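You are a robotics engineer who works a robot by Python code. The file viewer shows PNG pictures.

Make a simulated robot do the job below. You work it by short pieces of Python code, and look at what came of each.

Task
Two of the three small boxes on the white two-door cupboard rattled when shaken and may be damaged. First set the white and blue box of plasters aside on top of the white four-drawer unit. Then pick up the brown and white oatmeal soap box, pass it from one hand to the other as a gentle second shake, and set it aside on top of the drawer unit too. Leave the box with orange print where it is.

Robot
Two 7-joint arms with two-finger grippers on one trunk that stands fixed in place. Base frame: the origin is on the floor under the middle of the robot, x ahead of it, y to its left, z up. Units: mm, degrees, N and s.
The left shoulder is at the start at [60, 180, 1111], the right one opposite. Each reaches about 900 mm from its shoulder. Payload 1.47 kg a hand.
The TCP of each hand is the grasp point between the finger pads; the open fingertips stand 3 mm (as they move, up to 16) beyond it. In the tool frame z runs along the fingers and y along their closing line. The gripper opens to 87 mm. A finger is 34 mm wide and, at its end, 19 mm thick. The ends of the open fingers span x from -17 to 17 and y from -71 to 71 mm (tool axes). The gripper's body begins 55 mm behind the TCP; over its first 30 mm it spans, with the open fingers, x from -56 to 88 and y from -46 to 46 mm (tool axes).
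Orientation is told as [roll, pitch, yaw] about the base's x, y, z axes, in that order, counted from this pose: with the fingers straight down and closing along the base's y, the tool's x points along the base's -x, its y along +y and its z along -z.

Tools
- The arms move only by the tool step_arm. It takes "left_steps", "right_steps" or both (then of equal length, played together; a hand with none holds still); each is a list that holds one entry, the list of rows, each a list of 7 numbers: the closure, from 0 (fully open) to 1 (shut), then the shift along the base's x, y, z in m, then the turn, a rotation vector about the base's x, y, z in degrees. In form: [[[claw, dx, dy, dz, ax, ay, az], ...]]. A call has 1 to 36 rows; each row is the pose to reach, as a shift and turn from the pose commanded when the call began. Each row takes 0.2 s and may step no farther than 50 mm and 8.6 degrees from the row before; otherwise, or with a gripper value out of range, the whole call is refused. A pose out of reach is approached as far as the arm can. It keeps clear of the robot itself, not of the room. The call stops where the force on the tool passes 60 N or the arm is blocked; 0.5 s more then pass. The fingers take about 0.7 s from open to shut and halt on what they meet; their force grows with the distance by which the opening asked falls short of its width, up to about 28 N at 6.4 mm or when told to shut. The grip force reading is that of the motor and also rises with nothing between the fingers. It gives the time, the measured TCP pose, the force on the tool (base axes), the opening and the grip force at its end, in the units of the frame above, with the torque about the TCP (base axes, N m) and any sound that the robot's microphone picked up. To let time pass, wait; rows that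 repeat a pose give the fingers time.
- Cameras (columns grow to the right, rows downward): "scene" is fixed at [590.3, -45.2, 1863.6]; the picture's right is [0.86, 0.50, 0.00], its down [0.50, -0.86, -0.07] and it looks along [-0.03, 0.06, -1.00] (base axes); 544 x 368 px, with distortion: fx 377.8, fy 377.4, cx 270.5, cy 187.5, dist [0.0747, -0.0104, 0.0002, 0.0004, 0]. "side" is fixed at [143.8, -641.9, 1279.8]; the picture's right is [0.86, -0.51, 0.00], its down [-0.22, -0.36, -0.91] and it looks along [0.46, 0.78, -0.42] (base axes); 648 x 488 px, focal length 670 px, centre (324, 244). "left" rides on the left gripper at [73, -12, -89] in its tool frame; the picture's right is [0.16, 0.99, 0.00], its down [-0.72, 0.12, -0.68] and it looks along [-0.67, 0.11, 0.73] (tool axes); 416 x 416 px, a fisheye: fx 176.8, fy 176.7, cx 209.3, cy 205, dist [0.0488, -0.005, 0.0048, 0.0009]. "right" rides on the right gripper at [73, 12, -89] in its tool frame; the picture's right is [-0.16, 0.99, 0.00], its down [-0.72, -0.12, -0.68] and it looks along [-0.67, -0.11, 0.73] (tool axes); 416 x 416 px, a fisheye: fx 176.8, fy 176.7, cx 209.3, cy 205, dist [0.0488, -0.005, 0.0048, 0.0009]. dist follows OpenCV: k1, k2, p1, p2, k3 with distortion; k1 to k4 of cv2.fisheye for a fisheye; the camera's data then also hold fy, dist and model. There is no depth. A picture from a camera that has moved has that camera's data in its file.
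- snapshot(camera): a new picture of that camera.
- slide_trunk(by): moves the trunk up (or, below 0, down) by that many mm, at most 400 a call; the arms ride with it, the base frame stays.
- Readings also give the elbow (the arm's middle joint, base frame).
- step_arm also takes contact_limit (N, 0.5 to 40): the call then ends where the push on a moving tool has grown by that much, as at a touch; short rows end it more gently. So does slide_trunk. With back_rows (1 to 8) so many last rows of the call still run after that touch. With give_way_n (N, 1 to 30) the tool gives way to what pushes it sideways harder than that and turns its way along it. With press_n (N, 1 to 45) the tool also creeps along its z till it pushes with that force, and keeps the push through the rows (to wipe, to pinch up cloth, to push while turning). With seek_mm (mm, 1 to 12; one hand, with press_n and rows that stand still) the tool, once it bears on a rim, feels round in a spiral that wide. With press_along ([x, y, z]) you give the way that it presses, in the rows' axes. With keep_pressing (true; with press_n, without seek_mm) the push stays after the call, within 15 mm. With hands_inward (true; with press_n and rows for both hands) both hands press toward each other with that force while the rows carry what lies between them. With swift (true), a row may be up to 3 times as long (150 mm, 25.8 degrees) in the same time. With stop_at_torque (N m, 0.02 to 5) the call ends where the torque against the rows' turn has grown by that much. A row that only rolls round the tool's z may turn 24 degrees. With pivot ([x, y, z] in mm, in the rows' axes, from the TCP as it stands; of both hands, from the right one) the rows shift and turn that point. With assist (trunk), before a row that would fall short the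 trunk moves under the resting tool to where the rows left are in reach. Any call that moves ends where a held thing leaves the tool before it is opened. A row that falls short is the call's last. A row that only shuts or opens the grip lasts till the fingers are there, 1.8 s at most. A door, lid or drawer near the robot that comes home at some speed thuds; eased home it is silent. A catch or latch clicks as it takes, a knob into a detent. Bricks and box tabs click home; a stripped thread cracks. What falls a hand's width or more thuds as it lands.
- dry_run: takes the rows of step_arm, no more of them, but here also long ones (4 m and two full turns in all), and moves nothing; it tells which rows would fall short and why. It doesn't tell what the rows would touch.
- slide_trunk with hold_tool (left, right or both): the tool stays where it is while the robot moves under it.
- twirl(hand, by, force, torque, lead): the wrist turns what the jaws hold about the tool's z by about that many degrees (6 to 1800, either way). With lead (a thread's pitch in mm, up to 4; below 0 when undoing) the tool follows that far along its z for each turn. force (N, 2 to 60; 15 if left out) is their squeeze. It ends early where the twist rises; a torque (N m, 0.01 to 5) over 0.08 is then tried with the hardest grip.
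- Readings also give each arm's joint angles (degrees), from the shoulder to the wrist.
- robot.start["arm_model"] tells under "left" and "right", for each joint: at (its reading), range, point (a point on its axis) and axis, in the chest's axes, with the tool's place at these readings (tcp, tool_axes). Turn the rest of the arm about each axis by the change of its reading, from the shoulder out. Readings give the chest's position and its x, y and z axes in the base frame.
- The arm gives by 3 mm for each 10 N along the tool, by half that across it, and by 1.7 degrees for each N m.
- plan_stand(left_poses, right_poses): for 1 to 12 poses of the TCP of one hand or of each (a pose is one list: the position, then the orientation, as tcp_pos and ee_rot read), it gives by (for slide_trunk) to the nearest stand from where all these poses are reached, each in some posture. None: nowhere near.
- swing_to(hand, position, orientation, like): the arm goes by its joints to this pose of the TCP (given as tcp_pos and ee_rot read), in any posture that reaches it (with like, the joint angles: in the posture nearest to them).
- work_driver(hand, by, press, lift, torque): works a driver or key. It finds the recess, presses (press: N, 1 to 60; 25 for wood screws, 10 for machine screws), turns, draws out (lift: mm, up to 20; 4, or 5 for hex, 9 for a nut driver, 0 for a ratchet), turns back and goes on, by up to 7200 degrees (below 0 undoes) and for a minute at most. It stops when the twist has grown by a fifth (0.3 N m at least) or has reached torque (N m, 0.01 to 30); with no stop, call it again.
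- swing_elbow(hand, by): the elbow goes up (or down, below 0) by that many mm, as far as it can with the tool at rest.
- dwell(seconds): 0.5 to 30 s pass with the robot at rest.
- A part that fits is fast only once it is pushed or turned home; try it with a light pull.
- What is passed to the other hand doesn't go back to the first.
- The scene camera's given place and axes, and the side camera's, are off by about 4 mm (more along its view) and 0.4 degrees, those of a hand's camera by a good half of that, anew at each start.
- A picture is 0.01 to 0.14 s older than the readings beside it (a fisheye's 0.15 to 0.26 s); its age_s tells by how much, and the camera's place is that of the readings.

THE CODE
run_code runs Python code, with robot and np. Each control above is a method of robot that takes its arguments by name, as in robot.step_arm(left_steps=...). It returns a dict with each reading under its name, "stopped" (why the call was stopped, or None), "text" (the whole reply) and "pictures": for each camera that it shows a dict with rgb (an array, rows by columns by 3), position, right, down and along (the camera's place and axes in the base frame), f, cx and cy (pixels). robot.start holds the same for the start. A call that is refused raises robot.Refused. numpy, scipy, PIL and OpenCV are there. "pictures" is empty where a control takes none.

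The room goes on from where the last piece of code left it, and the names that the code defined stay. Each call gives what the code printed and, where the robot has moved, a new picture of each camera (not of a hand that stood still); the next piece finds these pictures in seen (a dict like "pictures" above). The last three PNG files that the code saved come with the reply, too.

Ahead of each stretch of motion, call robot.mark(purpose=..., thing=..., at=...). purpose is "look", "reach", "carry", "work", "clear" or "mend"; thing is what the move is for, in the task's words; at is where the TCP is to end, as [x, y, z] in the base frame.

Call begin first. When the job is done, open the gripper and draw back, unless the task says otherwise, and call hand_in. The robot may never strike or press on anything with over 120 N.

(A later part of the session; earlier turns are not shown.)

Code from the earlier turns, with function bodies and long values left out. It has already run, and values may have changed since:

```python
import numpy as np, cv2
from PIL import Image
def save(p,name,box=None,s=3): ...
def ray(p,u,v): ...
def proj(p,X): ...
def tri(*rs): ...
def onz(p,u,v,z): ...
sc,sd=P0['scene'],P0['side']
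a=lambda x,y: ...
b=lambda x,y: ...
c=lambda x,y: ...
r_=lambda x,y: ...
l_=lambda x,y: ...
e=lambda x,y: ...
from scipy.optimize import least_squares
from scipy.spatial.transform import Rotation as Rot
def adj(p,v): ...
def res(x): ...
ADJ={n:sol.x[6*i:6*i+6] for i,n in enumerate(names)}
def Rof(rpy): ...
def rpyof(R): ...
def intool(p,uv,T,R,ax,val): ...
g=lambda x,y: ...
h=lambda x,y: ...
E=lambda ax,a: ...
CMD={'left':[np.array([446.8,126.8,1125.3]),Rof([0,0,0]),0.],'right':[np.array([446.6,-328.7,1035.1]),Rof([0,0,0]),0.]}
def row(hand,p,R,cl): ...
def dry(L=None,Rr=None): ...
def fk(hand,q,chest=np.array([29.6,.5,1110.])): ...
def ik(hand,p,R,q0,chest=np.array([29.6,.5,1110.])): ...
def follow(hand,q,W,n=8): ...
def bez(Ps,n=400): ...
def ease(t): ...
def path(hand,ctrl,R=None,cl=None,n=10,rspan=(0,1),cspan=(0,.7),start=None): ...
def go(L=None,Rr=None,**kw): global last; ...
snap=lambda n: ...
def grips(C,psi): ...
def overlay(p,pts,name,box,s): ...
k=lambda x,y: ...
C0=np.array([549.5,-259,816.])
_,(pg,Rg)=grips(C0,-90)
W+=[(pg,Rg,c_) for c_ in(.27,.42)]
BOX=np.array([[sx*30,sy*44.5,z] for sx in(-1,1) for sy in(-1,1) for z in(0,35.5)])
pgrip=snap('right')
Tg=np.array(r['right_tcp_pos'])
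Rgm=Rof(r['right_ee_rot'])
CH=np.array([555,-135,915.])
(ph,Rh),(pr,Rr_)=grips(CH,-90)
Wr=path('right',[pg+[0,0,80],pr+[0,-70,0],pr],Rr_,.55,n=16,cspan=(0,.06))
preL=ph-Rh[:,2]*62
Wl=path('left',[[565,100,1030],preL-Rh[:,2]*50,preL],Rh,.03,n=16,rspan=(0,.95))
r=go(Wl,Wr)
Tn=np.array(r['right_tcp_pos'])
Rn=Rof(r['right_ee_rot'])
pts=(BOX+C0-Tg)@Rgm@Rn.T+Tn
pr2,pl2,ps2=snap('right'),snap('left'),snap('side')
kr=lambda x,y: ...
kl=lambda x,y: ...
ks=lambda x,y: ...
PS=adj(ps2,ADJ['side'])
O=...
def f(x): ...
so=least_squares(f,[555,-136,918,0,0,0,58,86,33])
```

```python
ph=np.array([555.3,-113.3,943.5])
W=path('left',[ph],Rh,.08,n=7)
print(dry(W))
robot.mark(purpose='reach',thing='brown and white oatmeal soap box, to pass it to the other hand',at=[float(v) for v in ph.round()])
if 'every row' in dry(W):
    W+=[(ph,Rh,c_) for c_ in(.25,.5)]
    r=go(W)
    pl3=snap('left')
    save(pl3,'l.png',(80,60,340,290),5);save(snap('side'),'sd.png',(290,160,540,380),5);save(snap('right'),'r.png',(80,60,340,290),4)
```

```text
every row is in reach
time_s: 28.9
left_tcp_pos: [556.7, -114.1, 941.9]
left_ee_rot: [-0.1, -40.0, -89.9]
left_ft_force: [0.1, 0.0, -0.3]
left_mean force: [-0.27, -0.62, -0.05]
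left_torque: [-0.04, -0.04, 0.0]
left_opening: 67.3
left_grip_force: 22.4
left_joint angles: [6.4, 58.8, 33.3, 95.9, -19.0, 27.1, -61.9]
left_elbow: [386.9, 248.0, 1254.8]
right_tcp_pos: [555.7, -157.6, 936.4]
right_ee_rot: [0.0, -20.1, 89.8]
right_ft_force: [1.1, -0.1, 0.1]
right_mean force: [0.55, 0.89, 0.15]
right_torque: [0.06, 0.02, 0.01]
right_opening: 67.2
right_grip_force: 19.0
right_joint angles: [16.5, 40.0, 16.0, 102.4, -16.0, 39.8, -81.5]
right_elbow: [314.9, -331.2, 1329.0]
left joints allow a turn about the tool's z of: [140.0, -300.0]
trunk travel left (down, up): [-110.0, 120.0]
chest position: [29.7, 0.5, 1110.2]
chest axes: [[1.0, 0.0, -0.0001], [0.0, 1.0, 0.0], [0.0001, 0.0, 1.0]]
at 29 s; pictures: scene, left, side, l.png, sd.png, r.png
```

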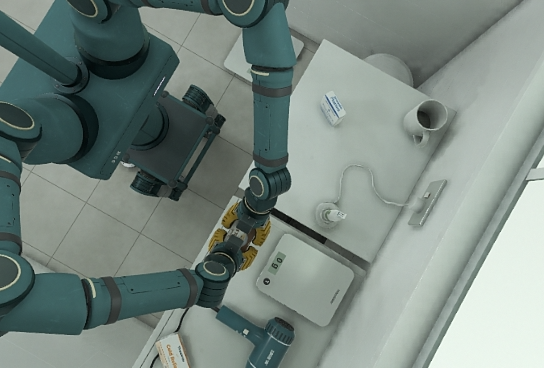

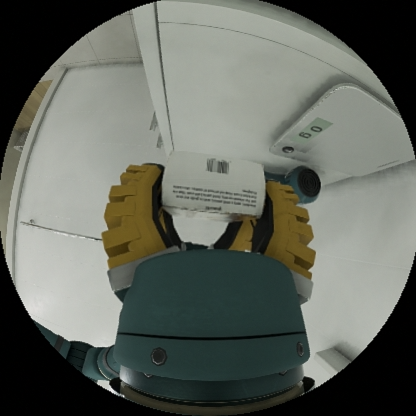

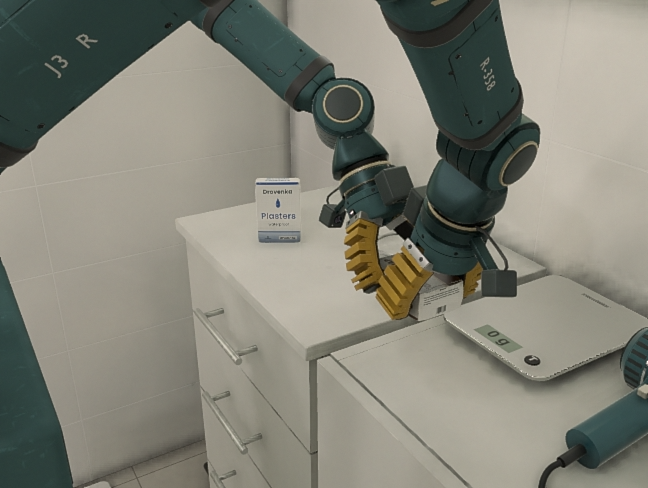

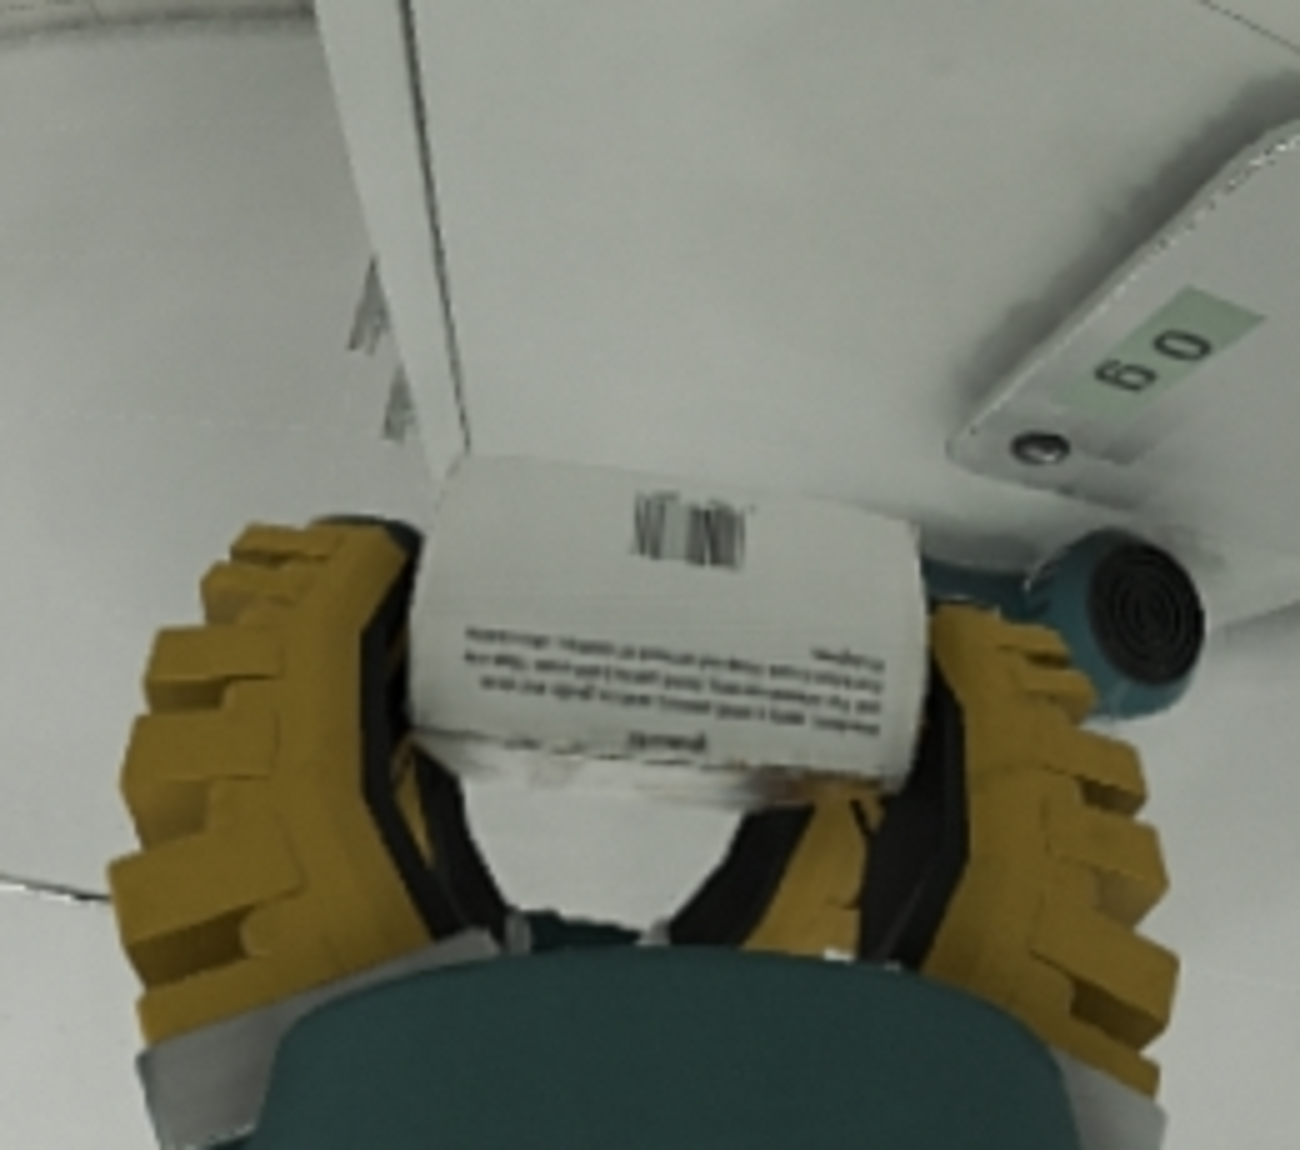

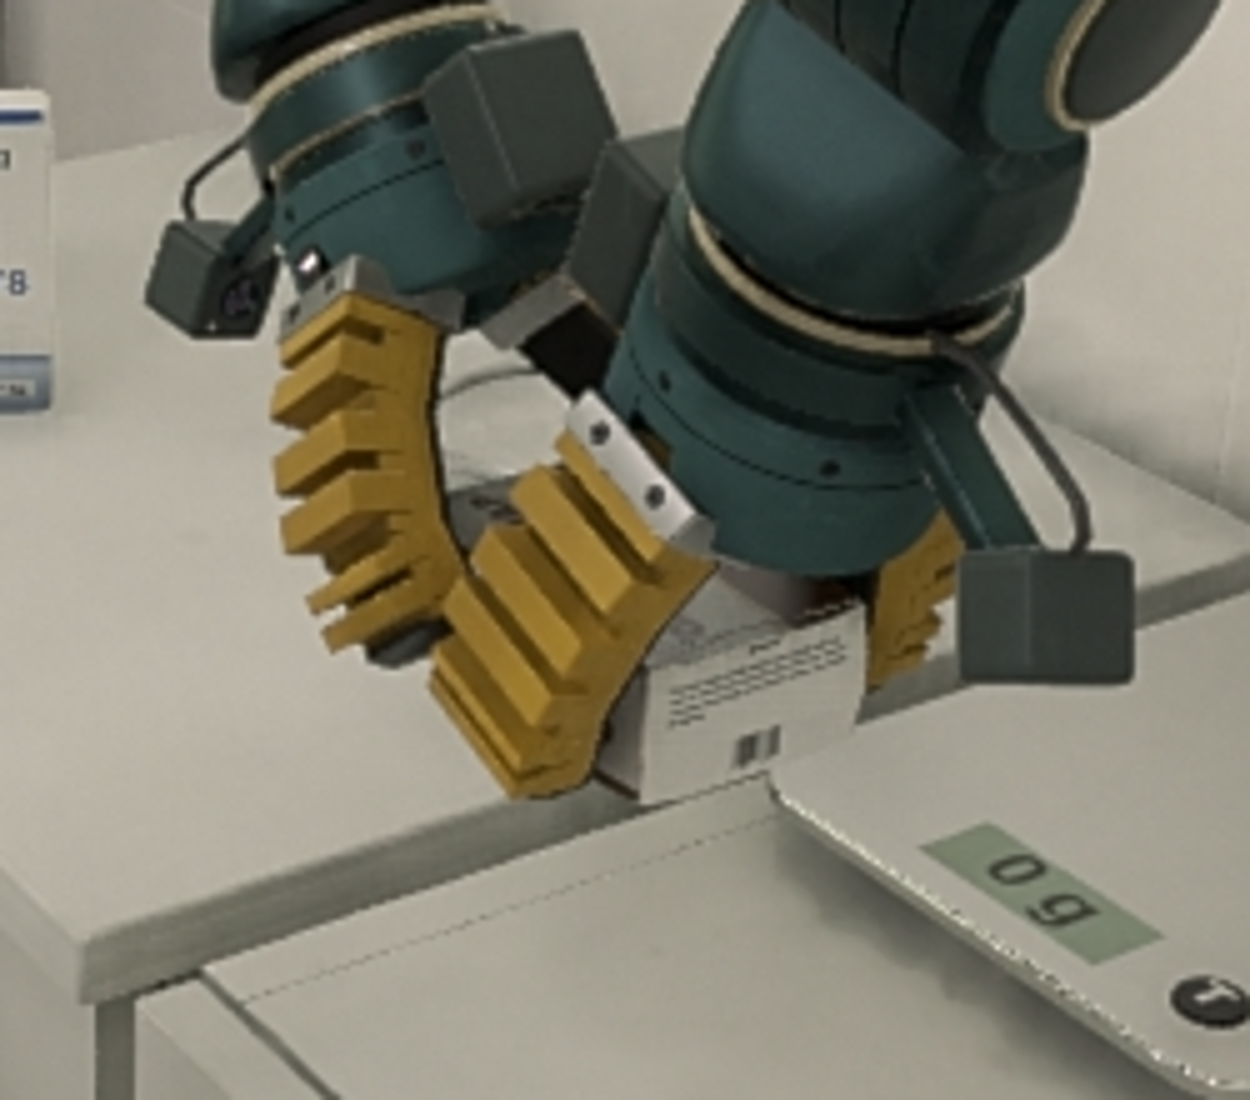

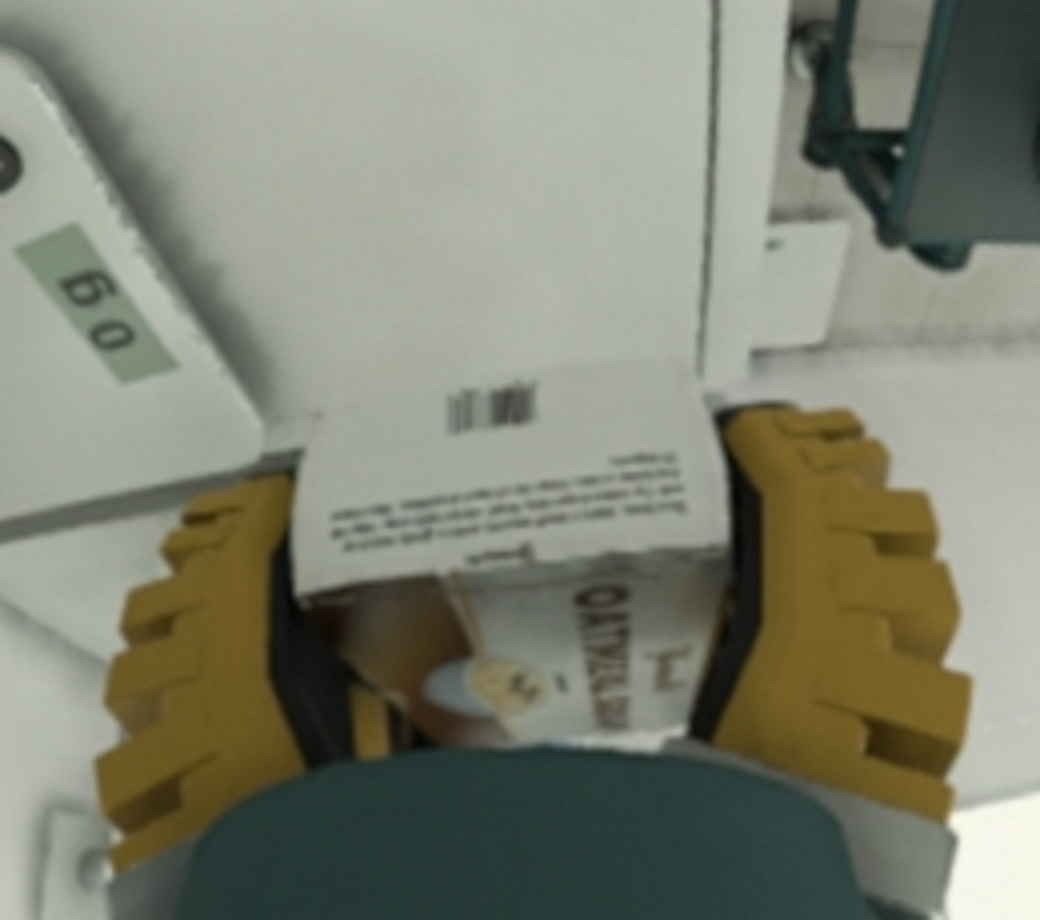

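```python
end=np.array([530,-250,1040.])
robot.mark(purpose='clear',thing='brown and white oatmeal soap box',at=[float(v) for v in end])
W=[(pr,Rr_,c_) for c_ in(.22,0)]
W+=path('right',[pr-Rr_[:,2]*80,end],Rr_,0,n=8,start=W[-1])
r=go(None,W)
pl4,ps4=snap('left'),snap('side')
BOX=np.array([[sx*29,sy*42.3,z] for sx in(-1,1) for sy in(-1,1) for z in(0,32)])
pts=BOX@Rot.from_rotvec(np.radians(so.x[3:6])).as_matrix().T+so.x[:3]
overlay(pl4,pts,'l.png',(80,60,340,290),5);overlay(adj(ps4,ADJ['side']),pts,'sd.png',(290,160,540,380),5)
```

```text
time_s: 31.6
left_tcp_pos: [556.6, -114.5, 942.0]
left_ee_rot: [-0.2, -39.8, -89.9]
left_ft_force: [0.7, 0.4, -0.3]
left_torque: [0.0, 0.04, -0.01]
left_opening: 67.5
left_grip_force: 22.4
left_joint angles: [6.3, 58.7, 33.2, 95.9, -19.0, 27.1, -61.7]
left_elbow: [388.5, 250.1, 1257.9]
right_tcp_pos: [530.3, -251.1, 1040.0]
right_ee_rot: [-0.1, -20.2, 89.9]
right_ft_force: [-0.7, -0.9, 0.1]
right_torque: [0.01, -0.03, 0.02]
right_opening: 87.2
right_grip_force: 0.0
right_joint angles: [26.4, 25.5, 19.9, 101.5, -10.1, 54.8, -92.4]
right_elbow: [236.0, -358.3, 1381.6]
right joints allow a turn about the tool's z of: [320.0, -120.0]
trunk travel left (down, up): [-110.0, 120.0]
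chest position: [29.8, 0.4, 1110.2]
chest axes: [[1.0, 0.0, -0.0002], [0.0, 1.0, 0.0001], [0.0002, -0.0001, 1.0]]
at 32 s; pictures: scene, right, side, l.png, sd.png
```

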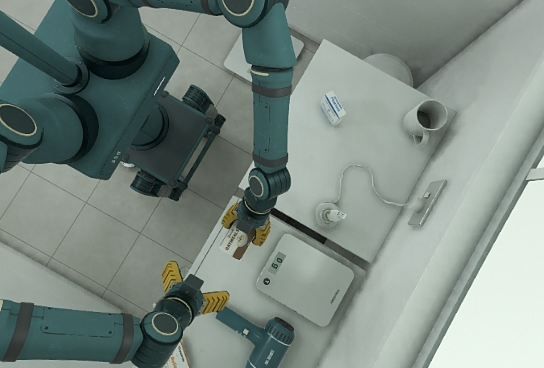

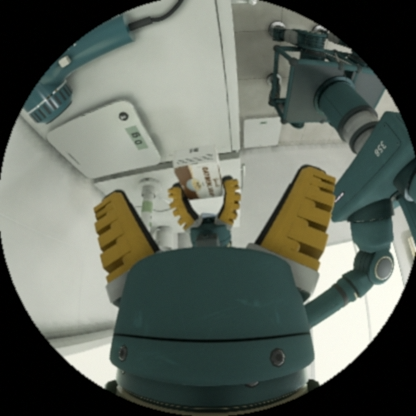

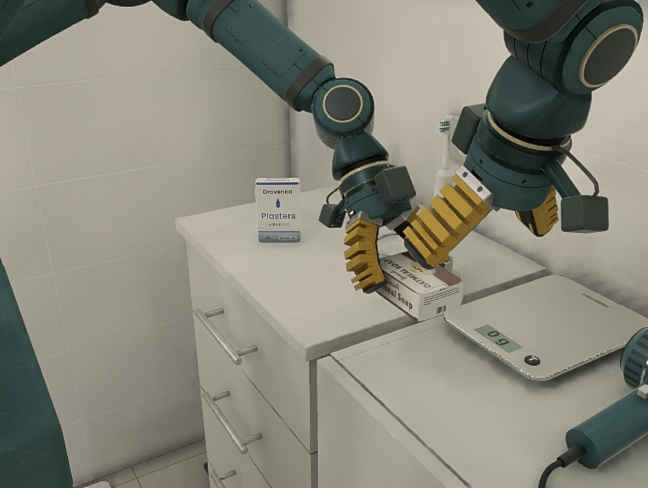

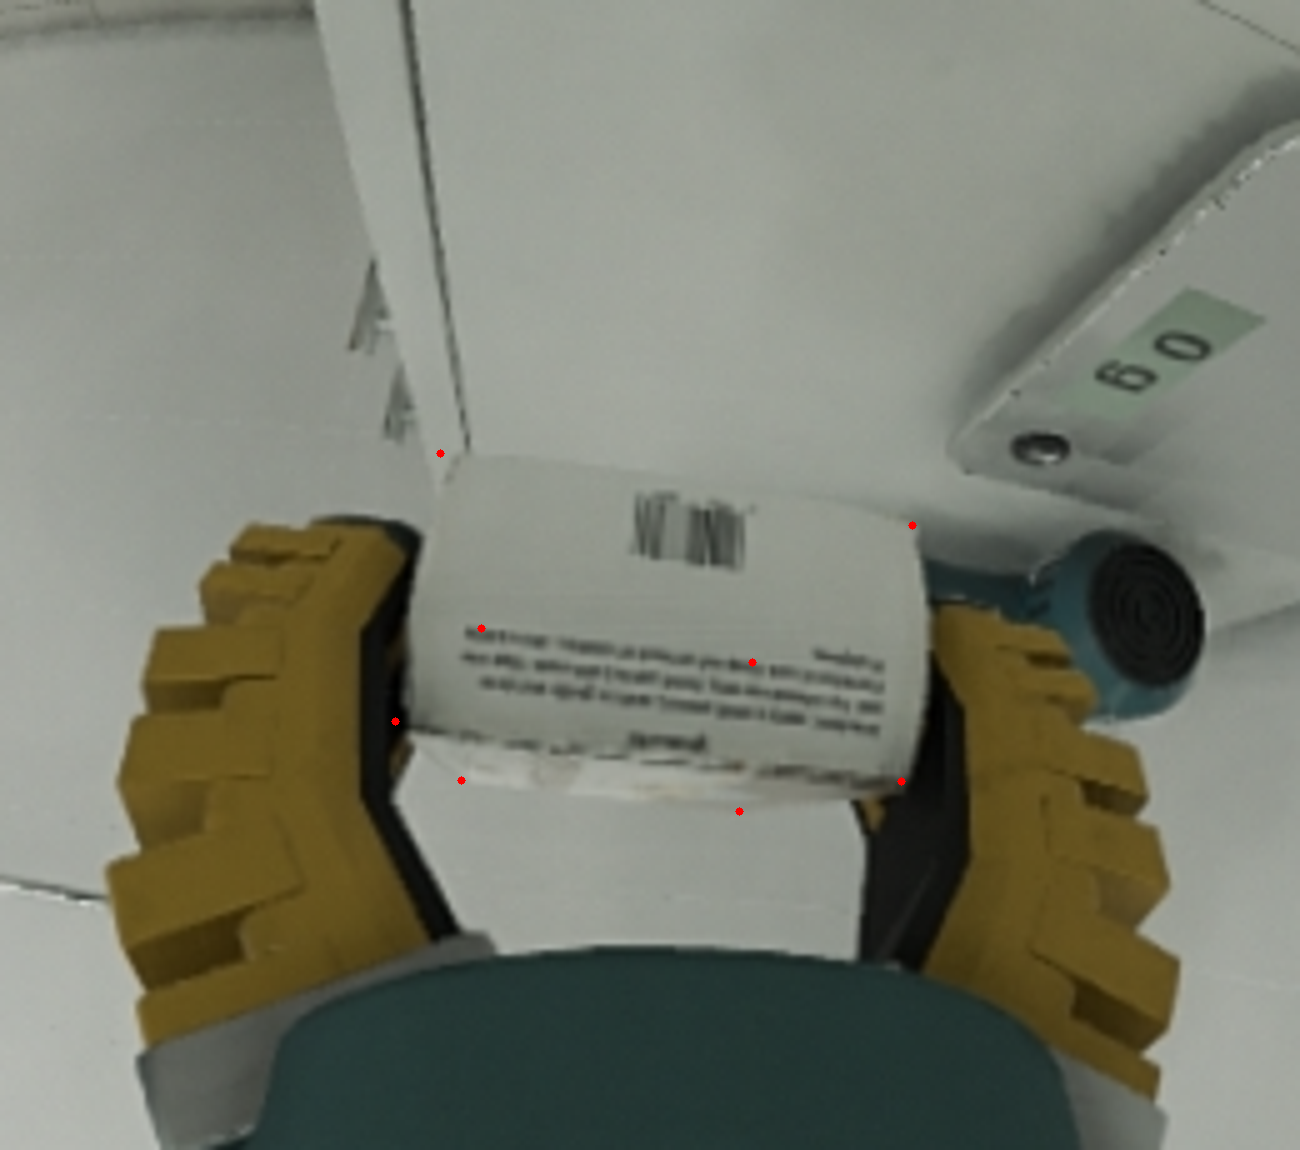

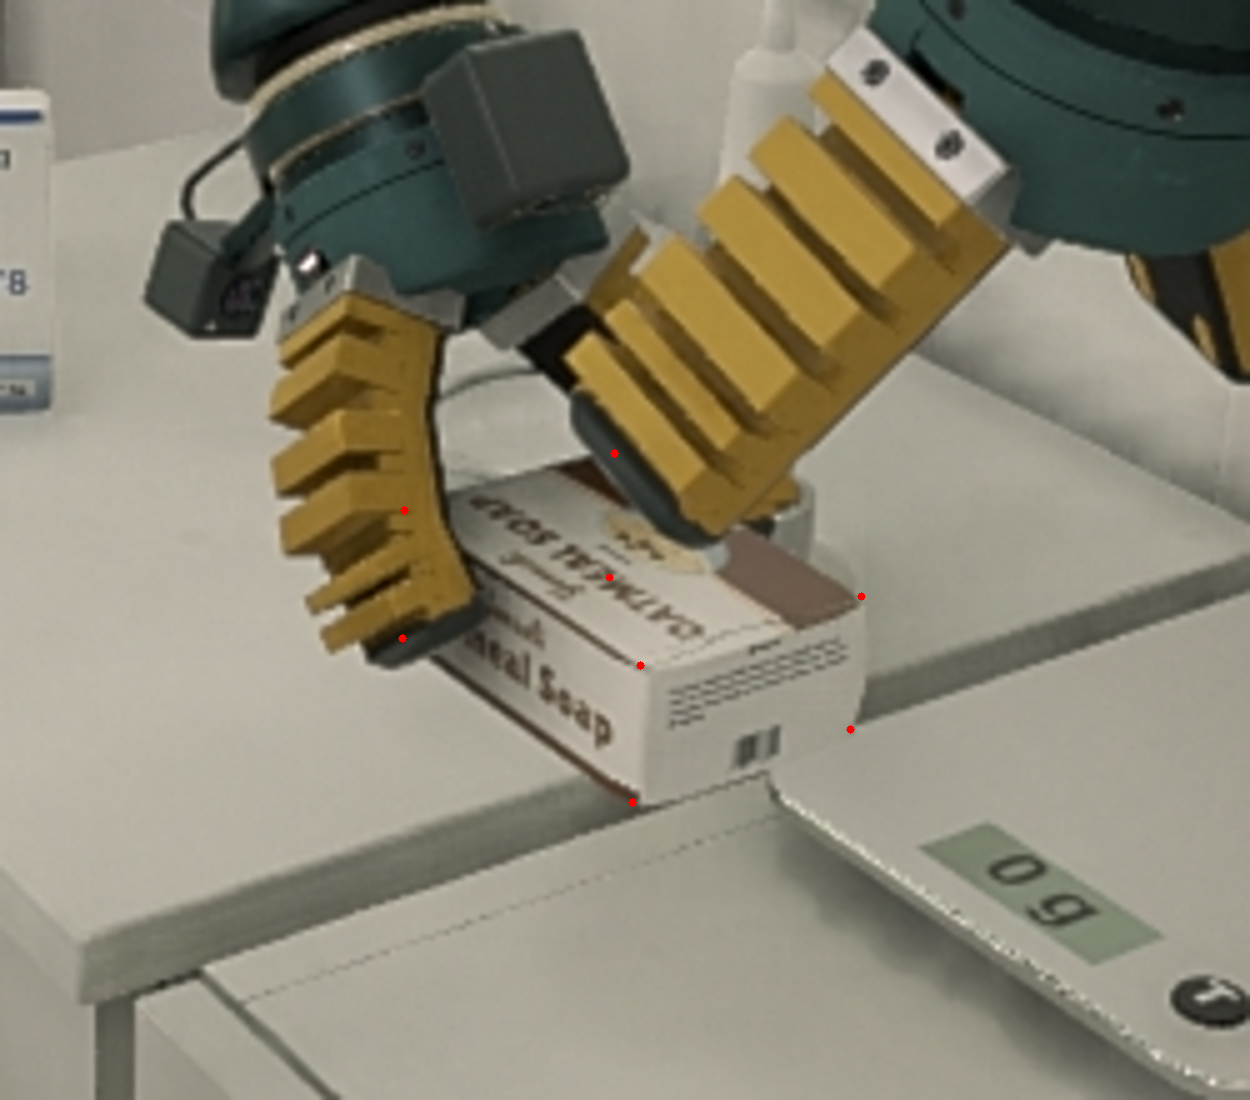

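```python
Rp=E('z',38)@Rh
pp=np.array([568,105,843.7])
robot.mark(purpose='carry',thing='brown and white oatmeal soap box',at=[float(v) for v in pp.round()])
W=path('left',[[558,0,950],pp+[0,0,90],pp+[0,0,12]],Rp,n=13,rspan=(0,.9))
t=dry(W);print(t)
if 'every row' in t:
    r=go(W)
    save(snap('left'),'l.png',(80,60,340,290),4);save(snap('side'),'sd.png',(190,130,440,350),5)
```

```text
every row is in reach
time_s: 34.5
left_tcp_pos: [568.8, 107.1, 853.6]
left_ee_rot: [-0.2, -39.9, -52.1]
left_ft_force: [0.2, -0.5, 0.2]
left_torque: [0.01, 0.02, 0.02]
left_opening: 67.5
left_grip_force: 22.7
left_joint angles: [26.0, 51.2, 22.2, 113.4, -16.5, -2.4, -54.5]
left_elbow: [341.3, 364.8, 1258.1]
right_tcp_pos: [530.3, -250.9, 1040.0]
right_ee_rot: [0.0, -20.1, 89.9]
right_ft_force: [0.5, 0.6, 0.3]
right_torque: [0.04, -0.03, -0.01]
right_opening: 87.2
right_grip_force: 0.1
right_joint angles: [26.4, 25.5, 19.8, 101.5, -10.2, 54.7, -92.3]
right_elbow: [236.0, -358.3, 1381.6]
left joints allow a turn about the tool's z of: [190.0, -360.0]
trunk travel left (down, up): [-110.0, 120.0]
chest position: [29.7, 0.5, 1110.2]
chest axes: [[1.0, 0.0, -0.0001], [0.0, 1.0, 0.0], [0.0001, 0.0, 1.0]]
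at 35 s; pictures: scene, left, side, l.png, sd.png
```

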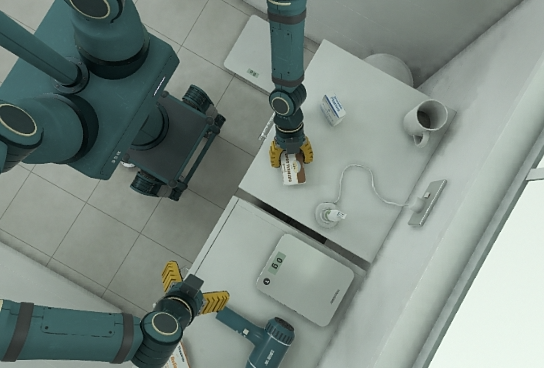

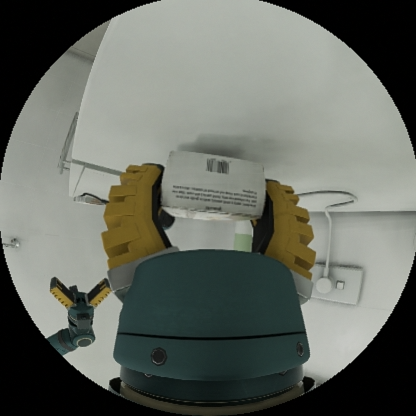

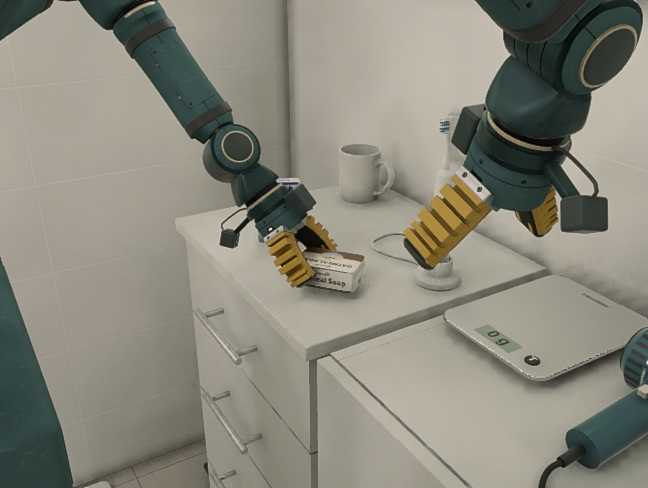

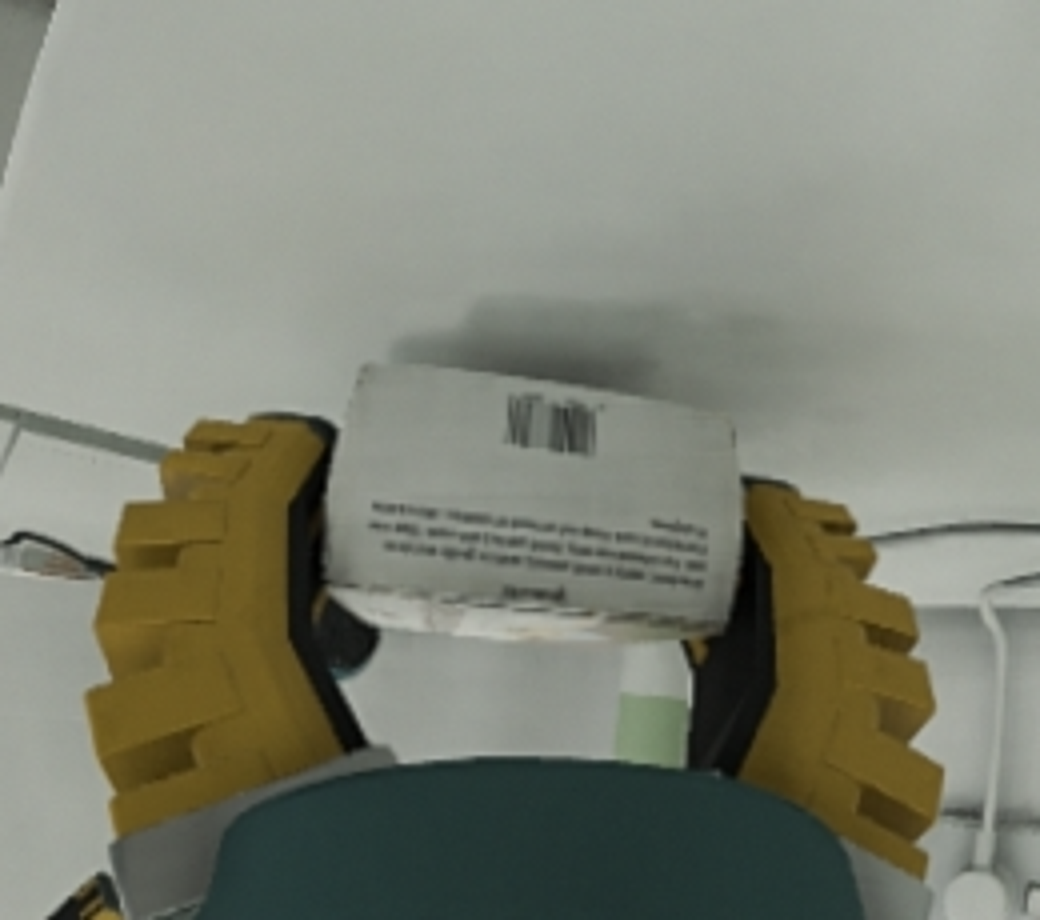

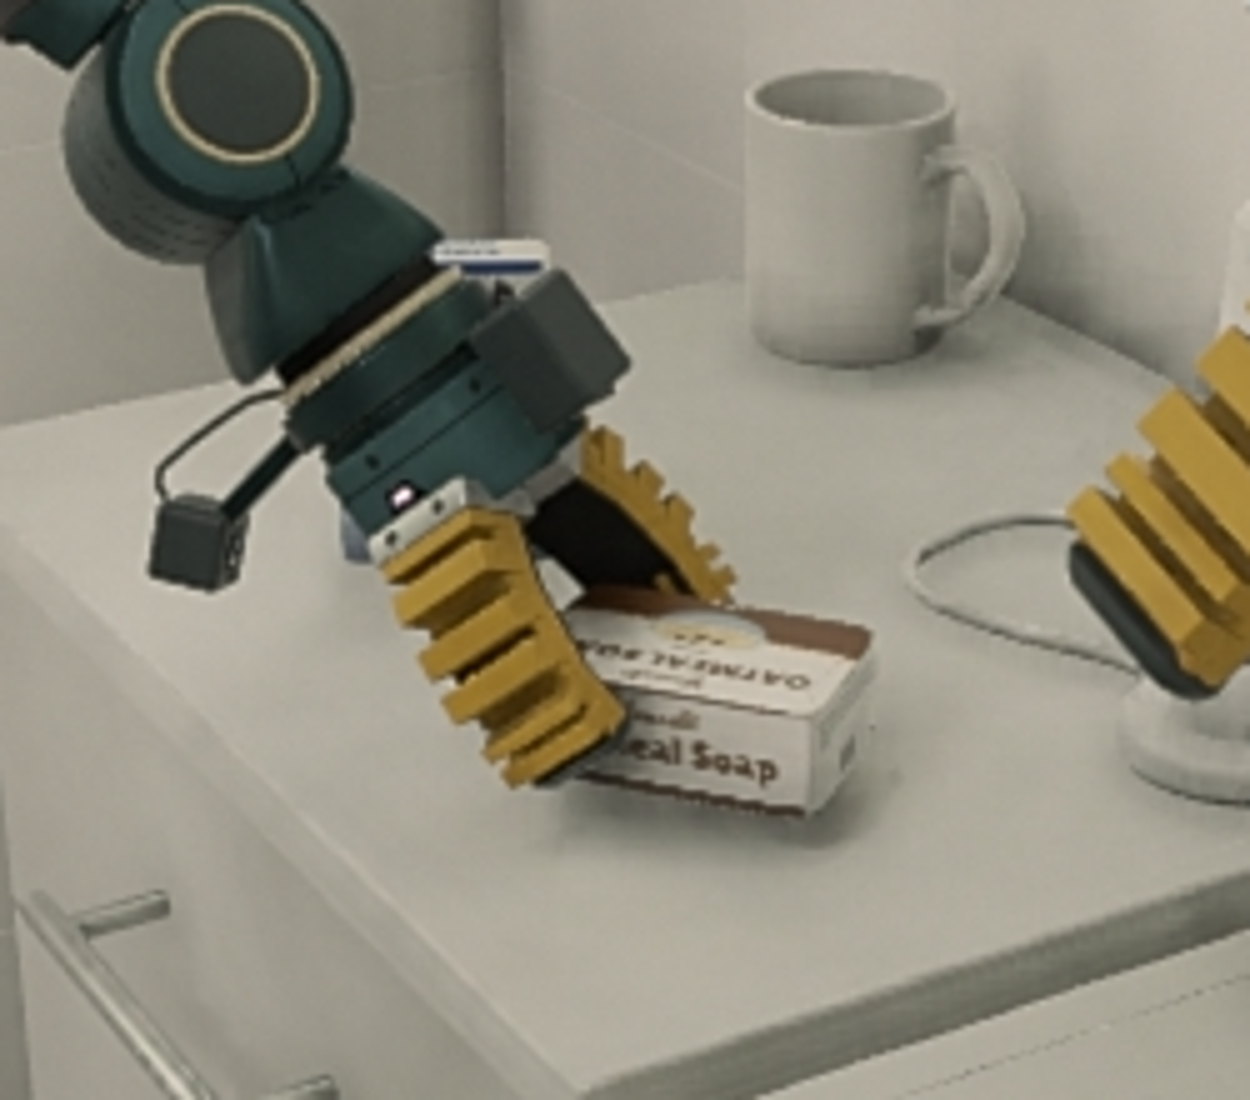

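```python
W=[(np.array([568,105,z]),Rp,.5) for z in(852,849,846.5,844.5,842.5,840.5,838.5,836.5)]
r=go(W,contact_limit=3)
save(snap('side'),'sd.png',(250,200,400,320),7)
```

```text
time_s: 36.4
left_tcp_pos: [569.0, 105.3, 842.4]
left_ee_rot: [-0.2, -39.8, -52.2]
left_ft_force: [-0.8, 0.3, 1.2]
left_torque: [0.1, 0.01, -0.02]
left_opening: 67.5
left_grip_force: 22.3
left_joint angles: [26.1, 52.8, 21.7, 112.6, -17.1, -3.1, -54.9]
left_elbow: [343.3, 360.0, 1250.5]
right_tcp_pos: [530.2, -250.8, 1040.0]
right_ee_rot: [0.0, -20.1, 89.9]
right_ft_force: [0.6, -1.3, 0.8]
right_torque: [-0.02, -0.02, -0.01]
right_opening: 87.2
right_grip_force: 0.2
right_joint angles: [26.4, 25.5, 19.8, 101.5, -10.2, 54.7, -92.3]
right_elbow: [236.0, -358.3, 1381.6]
left joints allow a turn about the tool's z of: [190.0, -360.0]
trunk travel left (down, up): [-110.0, 120.0]
chest position: [29.6, 0.5, 1110.2]
chest axes: [[1.0, 0.0, 0.0], [0.0, 1.0, 0.0], [0.0, 0.0, 1.0]]
stopped in row 7 (left hand): the force on the tool changed by as much as was asked; the commanded pose now lies on the row's line, as far along as the tool got
at 36 s; pictures: scene, left, side, sd.png
```

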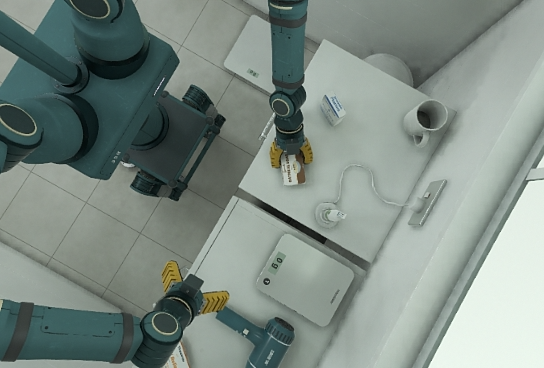

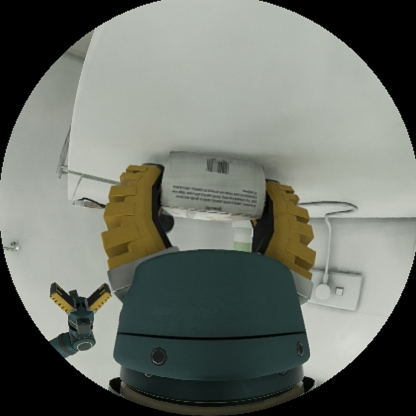

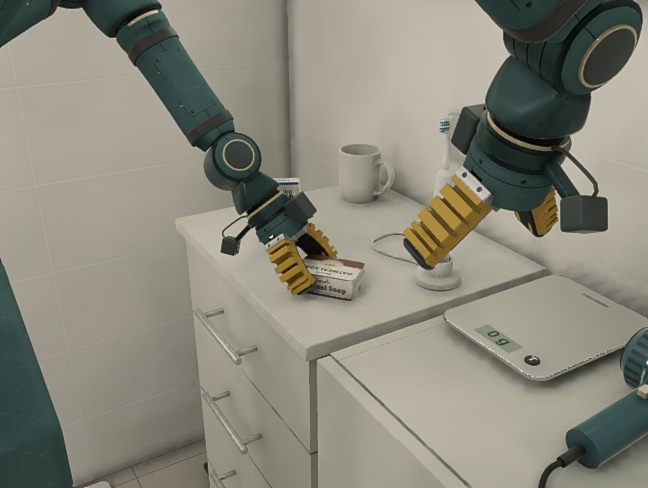

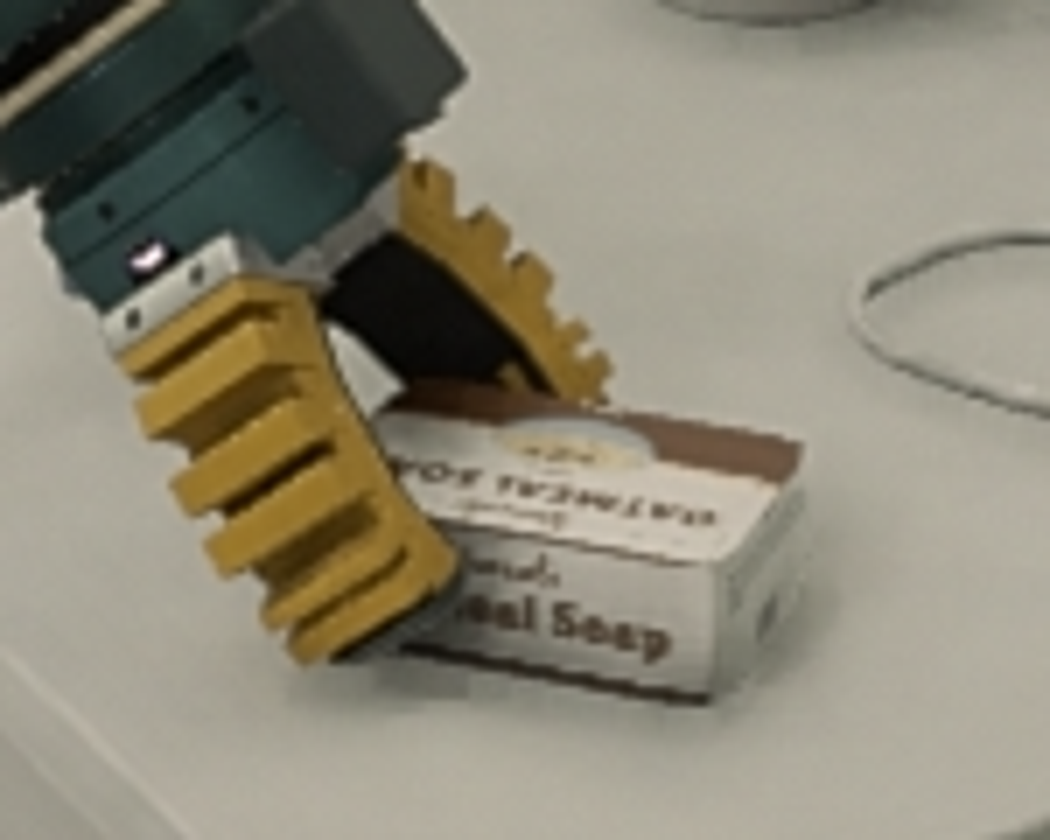

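```python
p=CMD['left'][0].copy();CMD['left'][1]=Rp
end=np.array([490,145,1000.])
robot.mark(purpose='clear',thing='brown and white oatmeal soap box',at=[float(v) for v in end])
W=[(p,Rp,c_) for c_ in(.2,0)]
W+=path('left',[p+[-22,28,70],end],Rp,0,n=9,start=W[-1])
r=go(W)
Image.fromarray(np.vstack([sc['rgb'],snap('scene')['rgb']])).resize((1088,1472),Image.BICUBIC).save('cmp.png')
save(snap('side'),'sd.png',(160,100,480,380),4)
pR=snap('right');print(proj(pR,[539.9,-437.7,846.8]))
```

```text
time_s: 39.4
left_tcp_pos: [490.1, 144.9, 999.8]
left_ee_rot: [-0.1, -39.6, -51.6]
left_ft_force: [0.7, 0.7, 0.5]
left_torque: [0.01, -0.02, -0.01]
left_opening: 87.3
left_grip_force: 0.0
left_joint angles: [44.4, 25.5, 42.6, 130.7, -12.7, 8.0, -51.8]
left_elbow: [209.0, 391.6, 1371.9]
right_tcp_pos: [530.3, -250.8, 1039.9]
right_ee_rot: [0.0, -20.2, 89.9]
right_ft_force: [0.8, 0.4, 0.3]
right_torque: [0.04, 0.05, -0.03]
right_opening: 87.2
right_grip_force: 0.1
right_joint angles: [26.4, 25.5, 19.9, 101.5, -10.2, 54.8, -92.3]
right_elbow: [236.0, -358.3, 1381.6]
left joints allow a turn about the tool's z of: [180.0, -300.0]
trunk travel left (down, up): [-110.0, 120.0]
chest position: [29.6, 0.5, 1110.2]
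chest axes: [[1.0, 0.0, 0.0], [0.0, 1.0, 0.0], [0.0, 0.0, 1.0]]
[[157.38356264 -73.92747597]]
at 39 s; pictures: scene, left, side, cmp.png, sd.png
```

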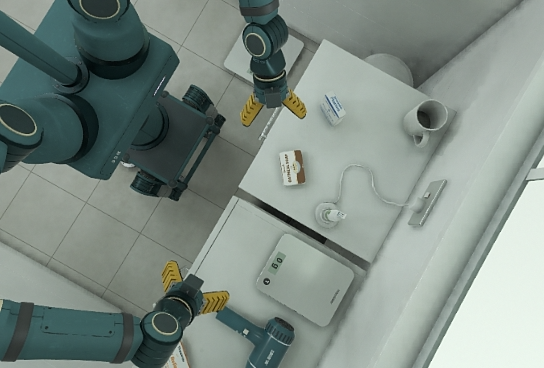

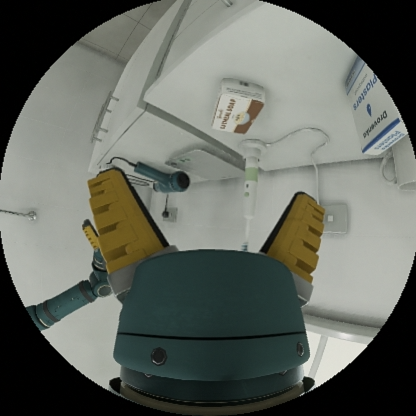

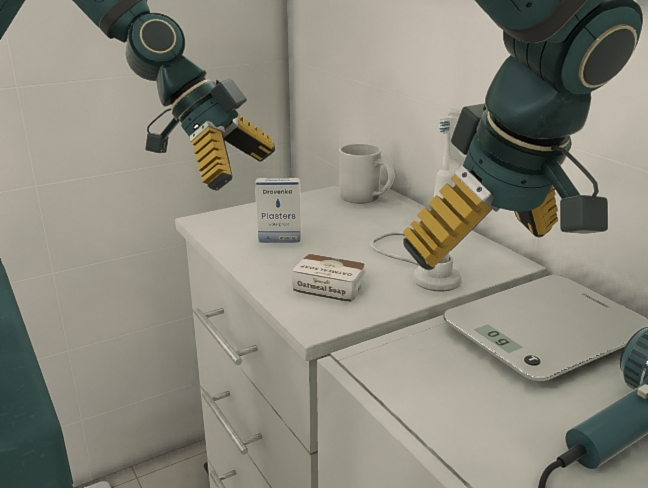

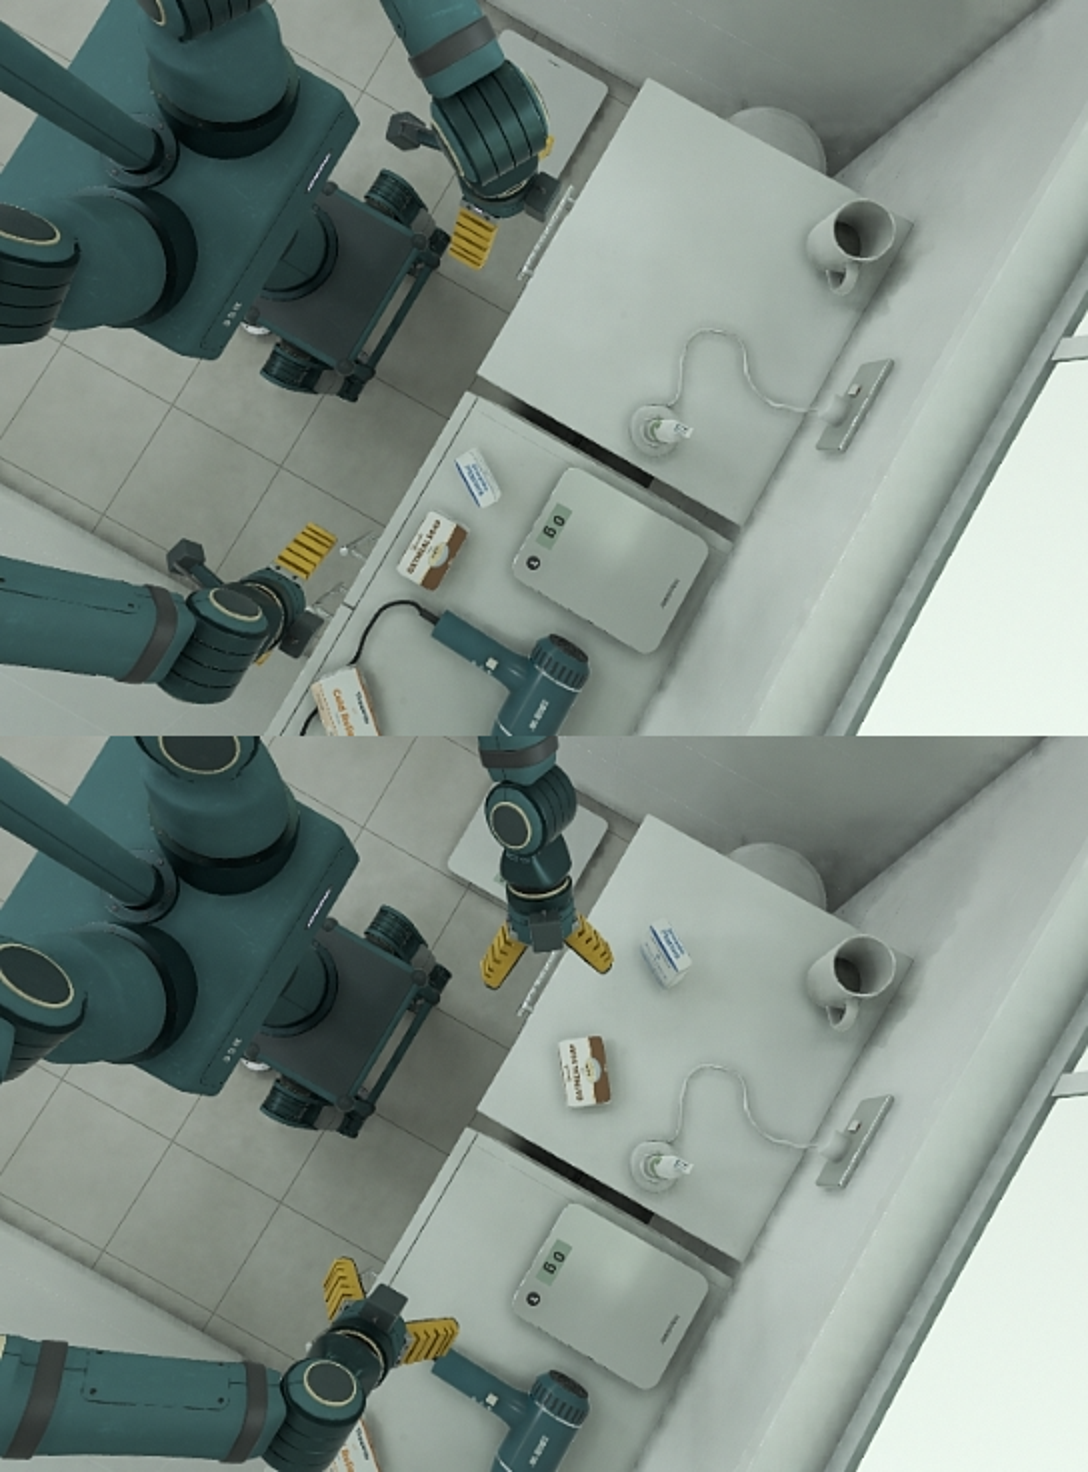

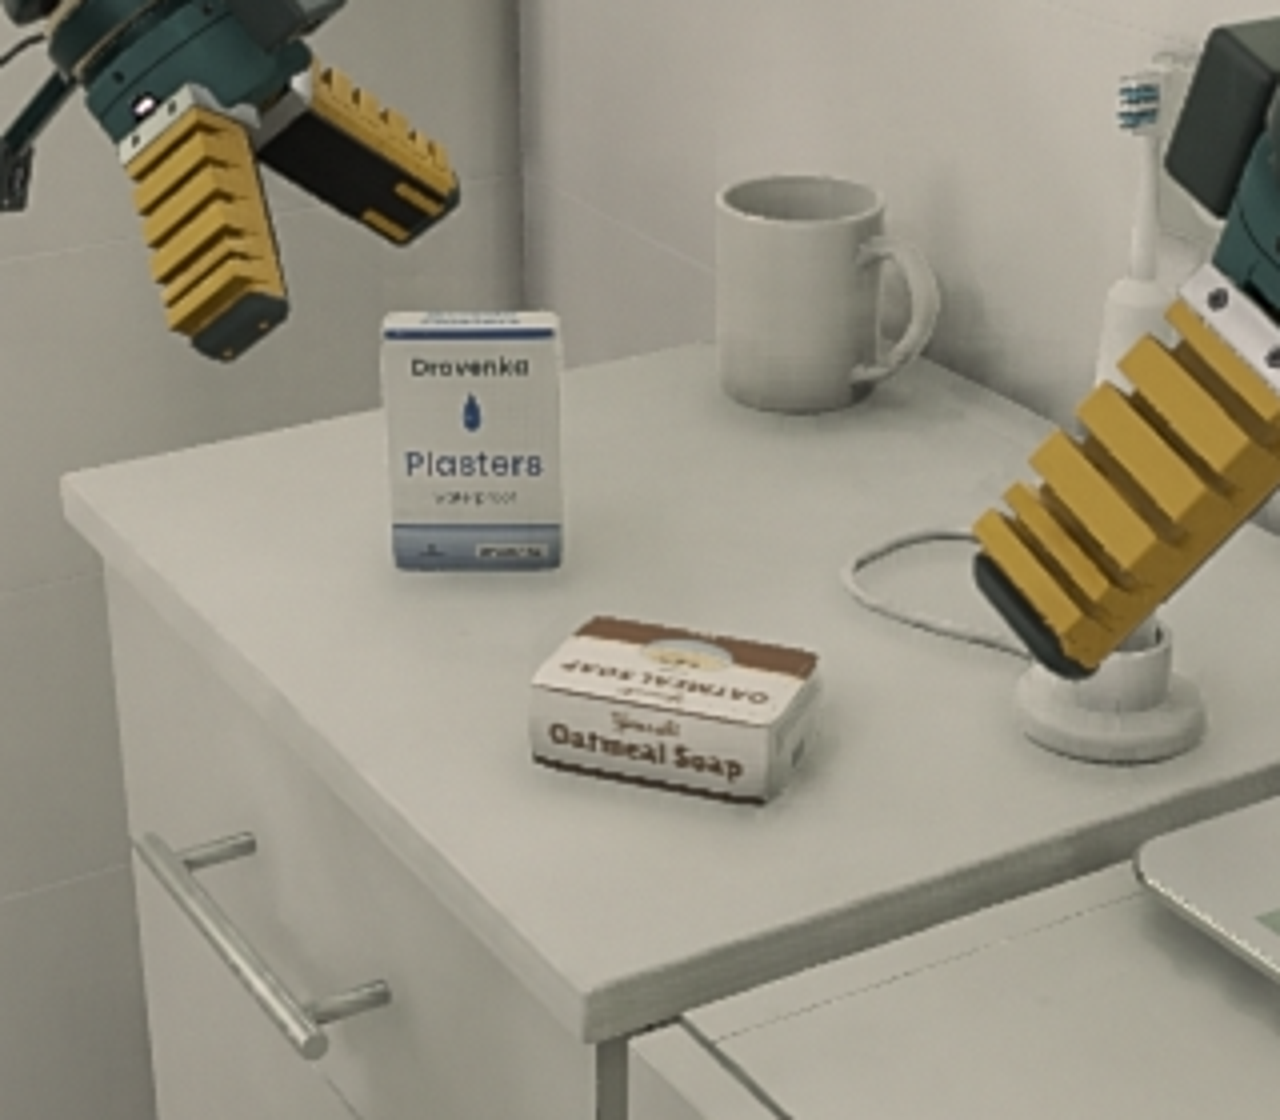

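Request:
hand_in()

```text
Handed in.
```

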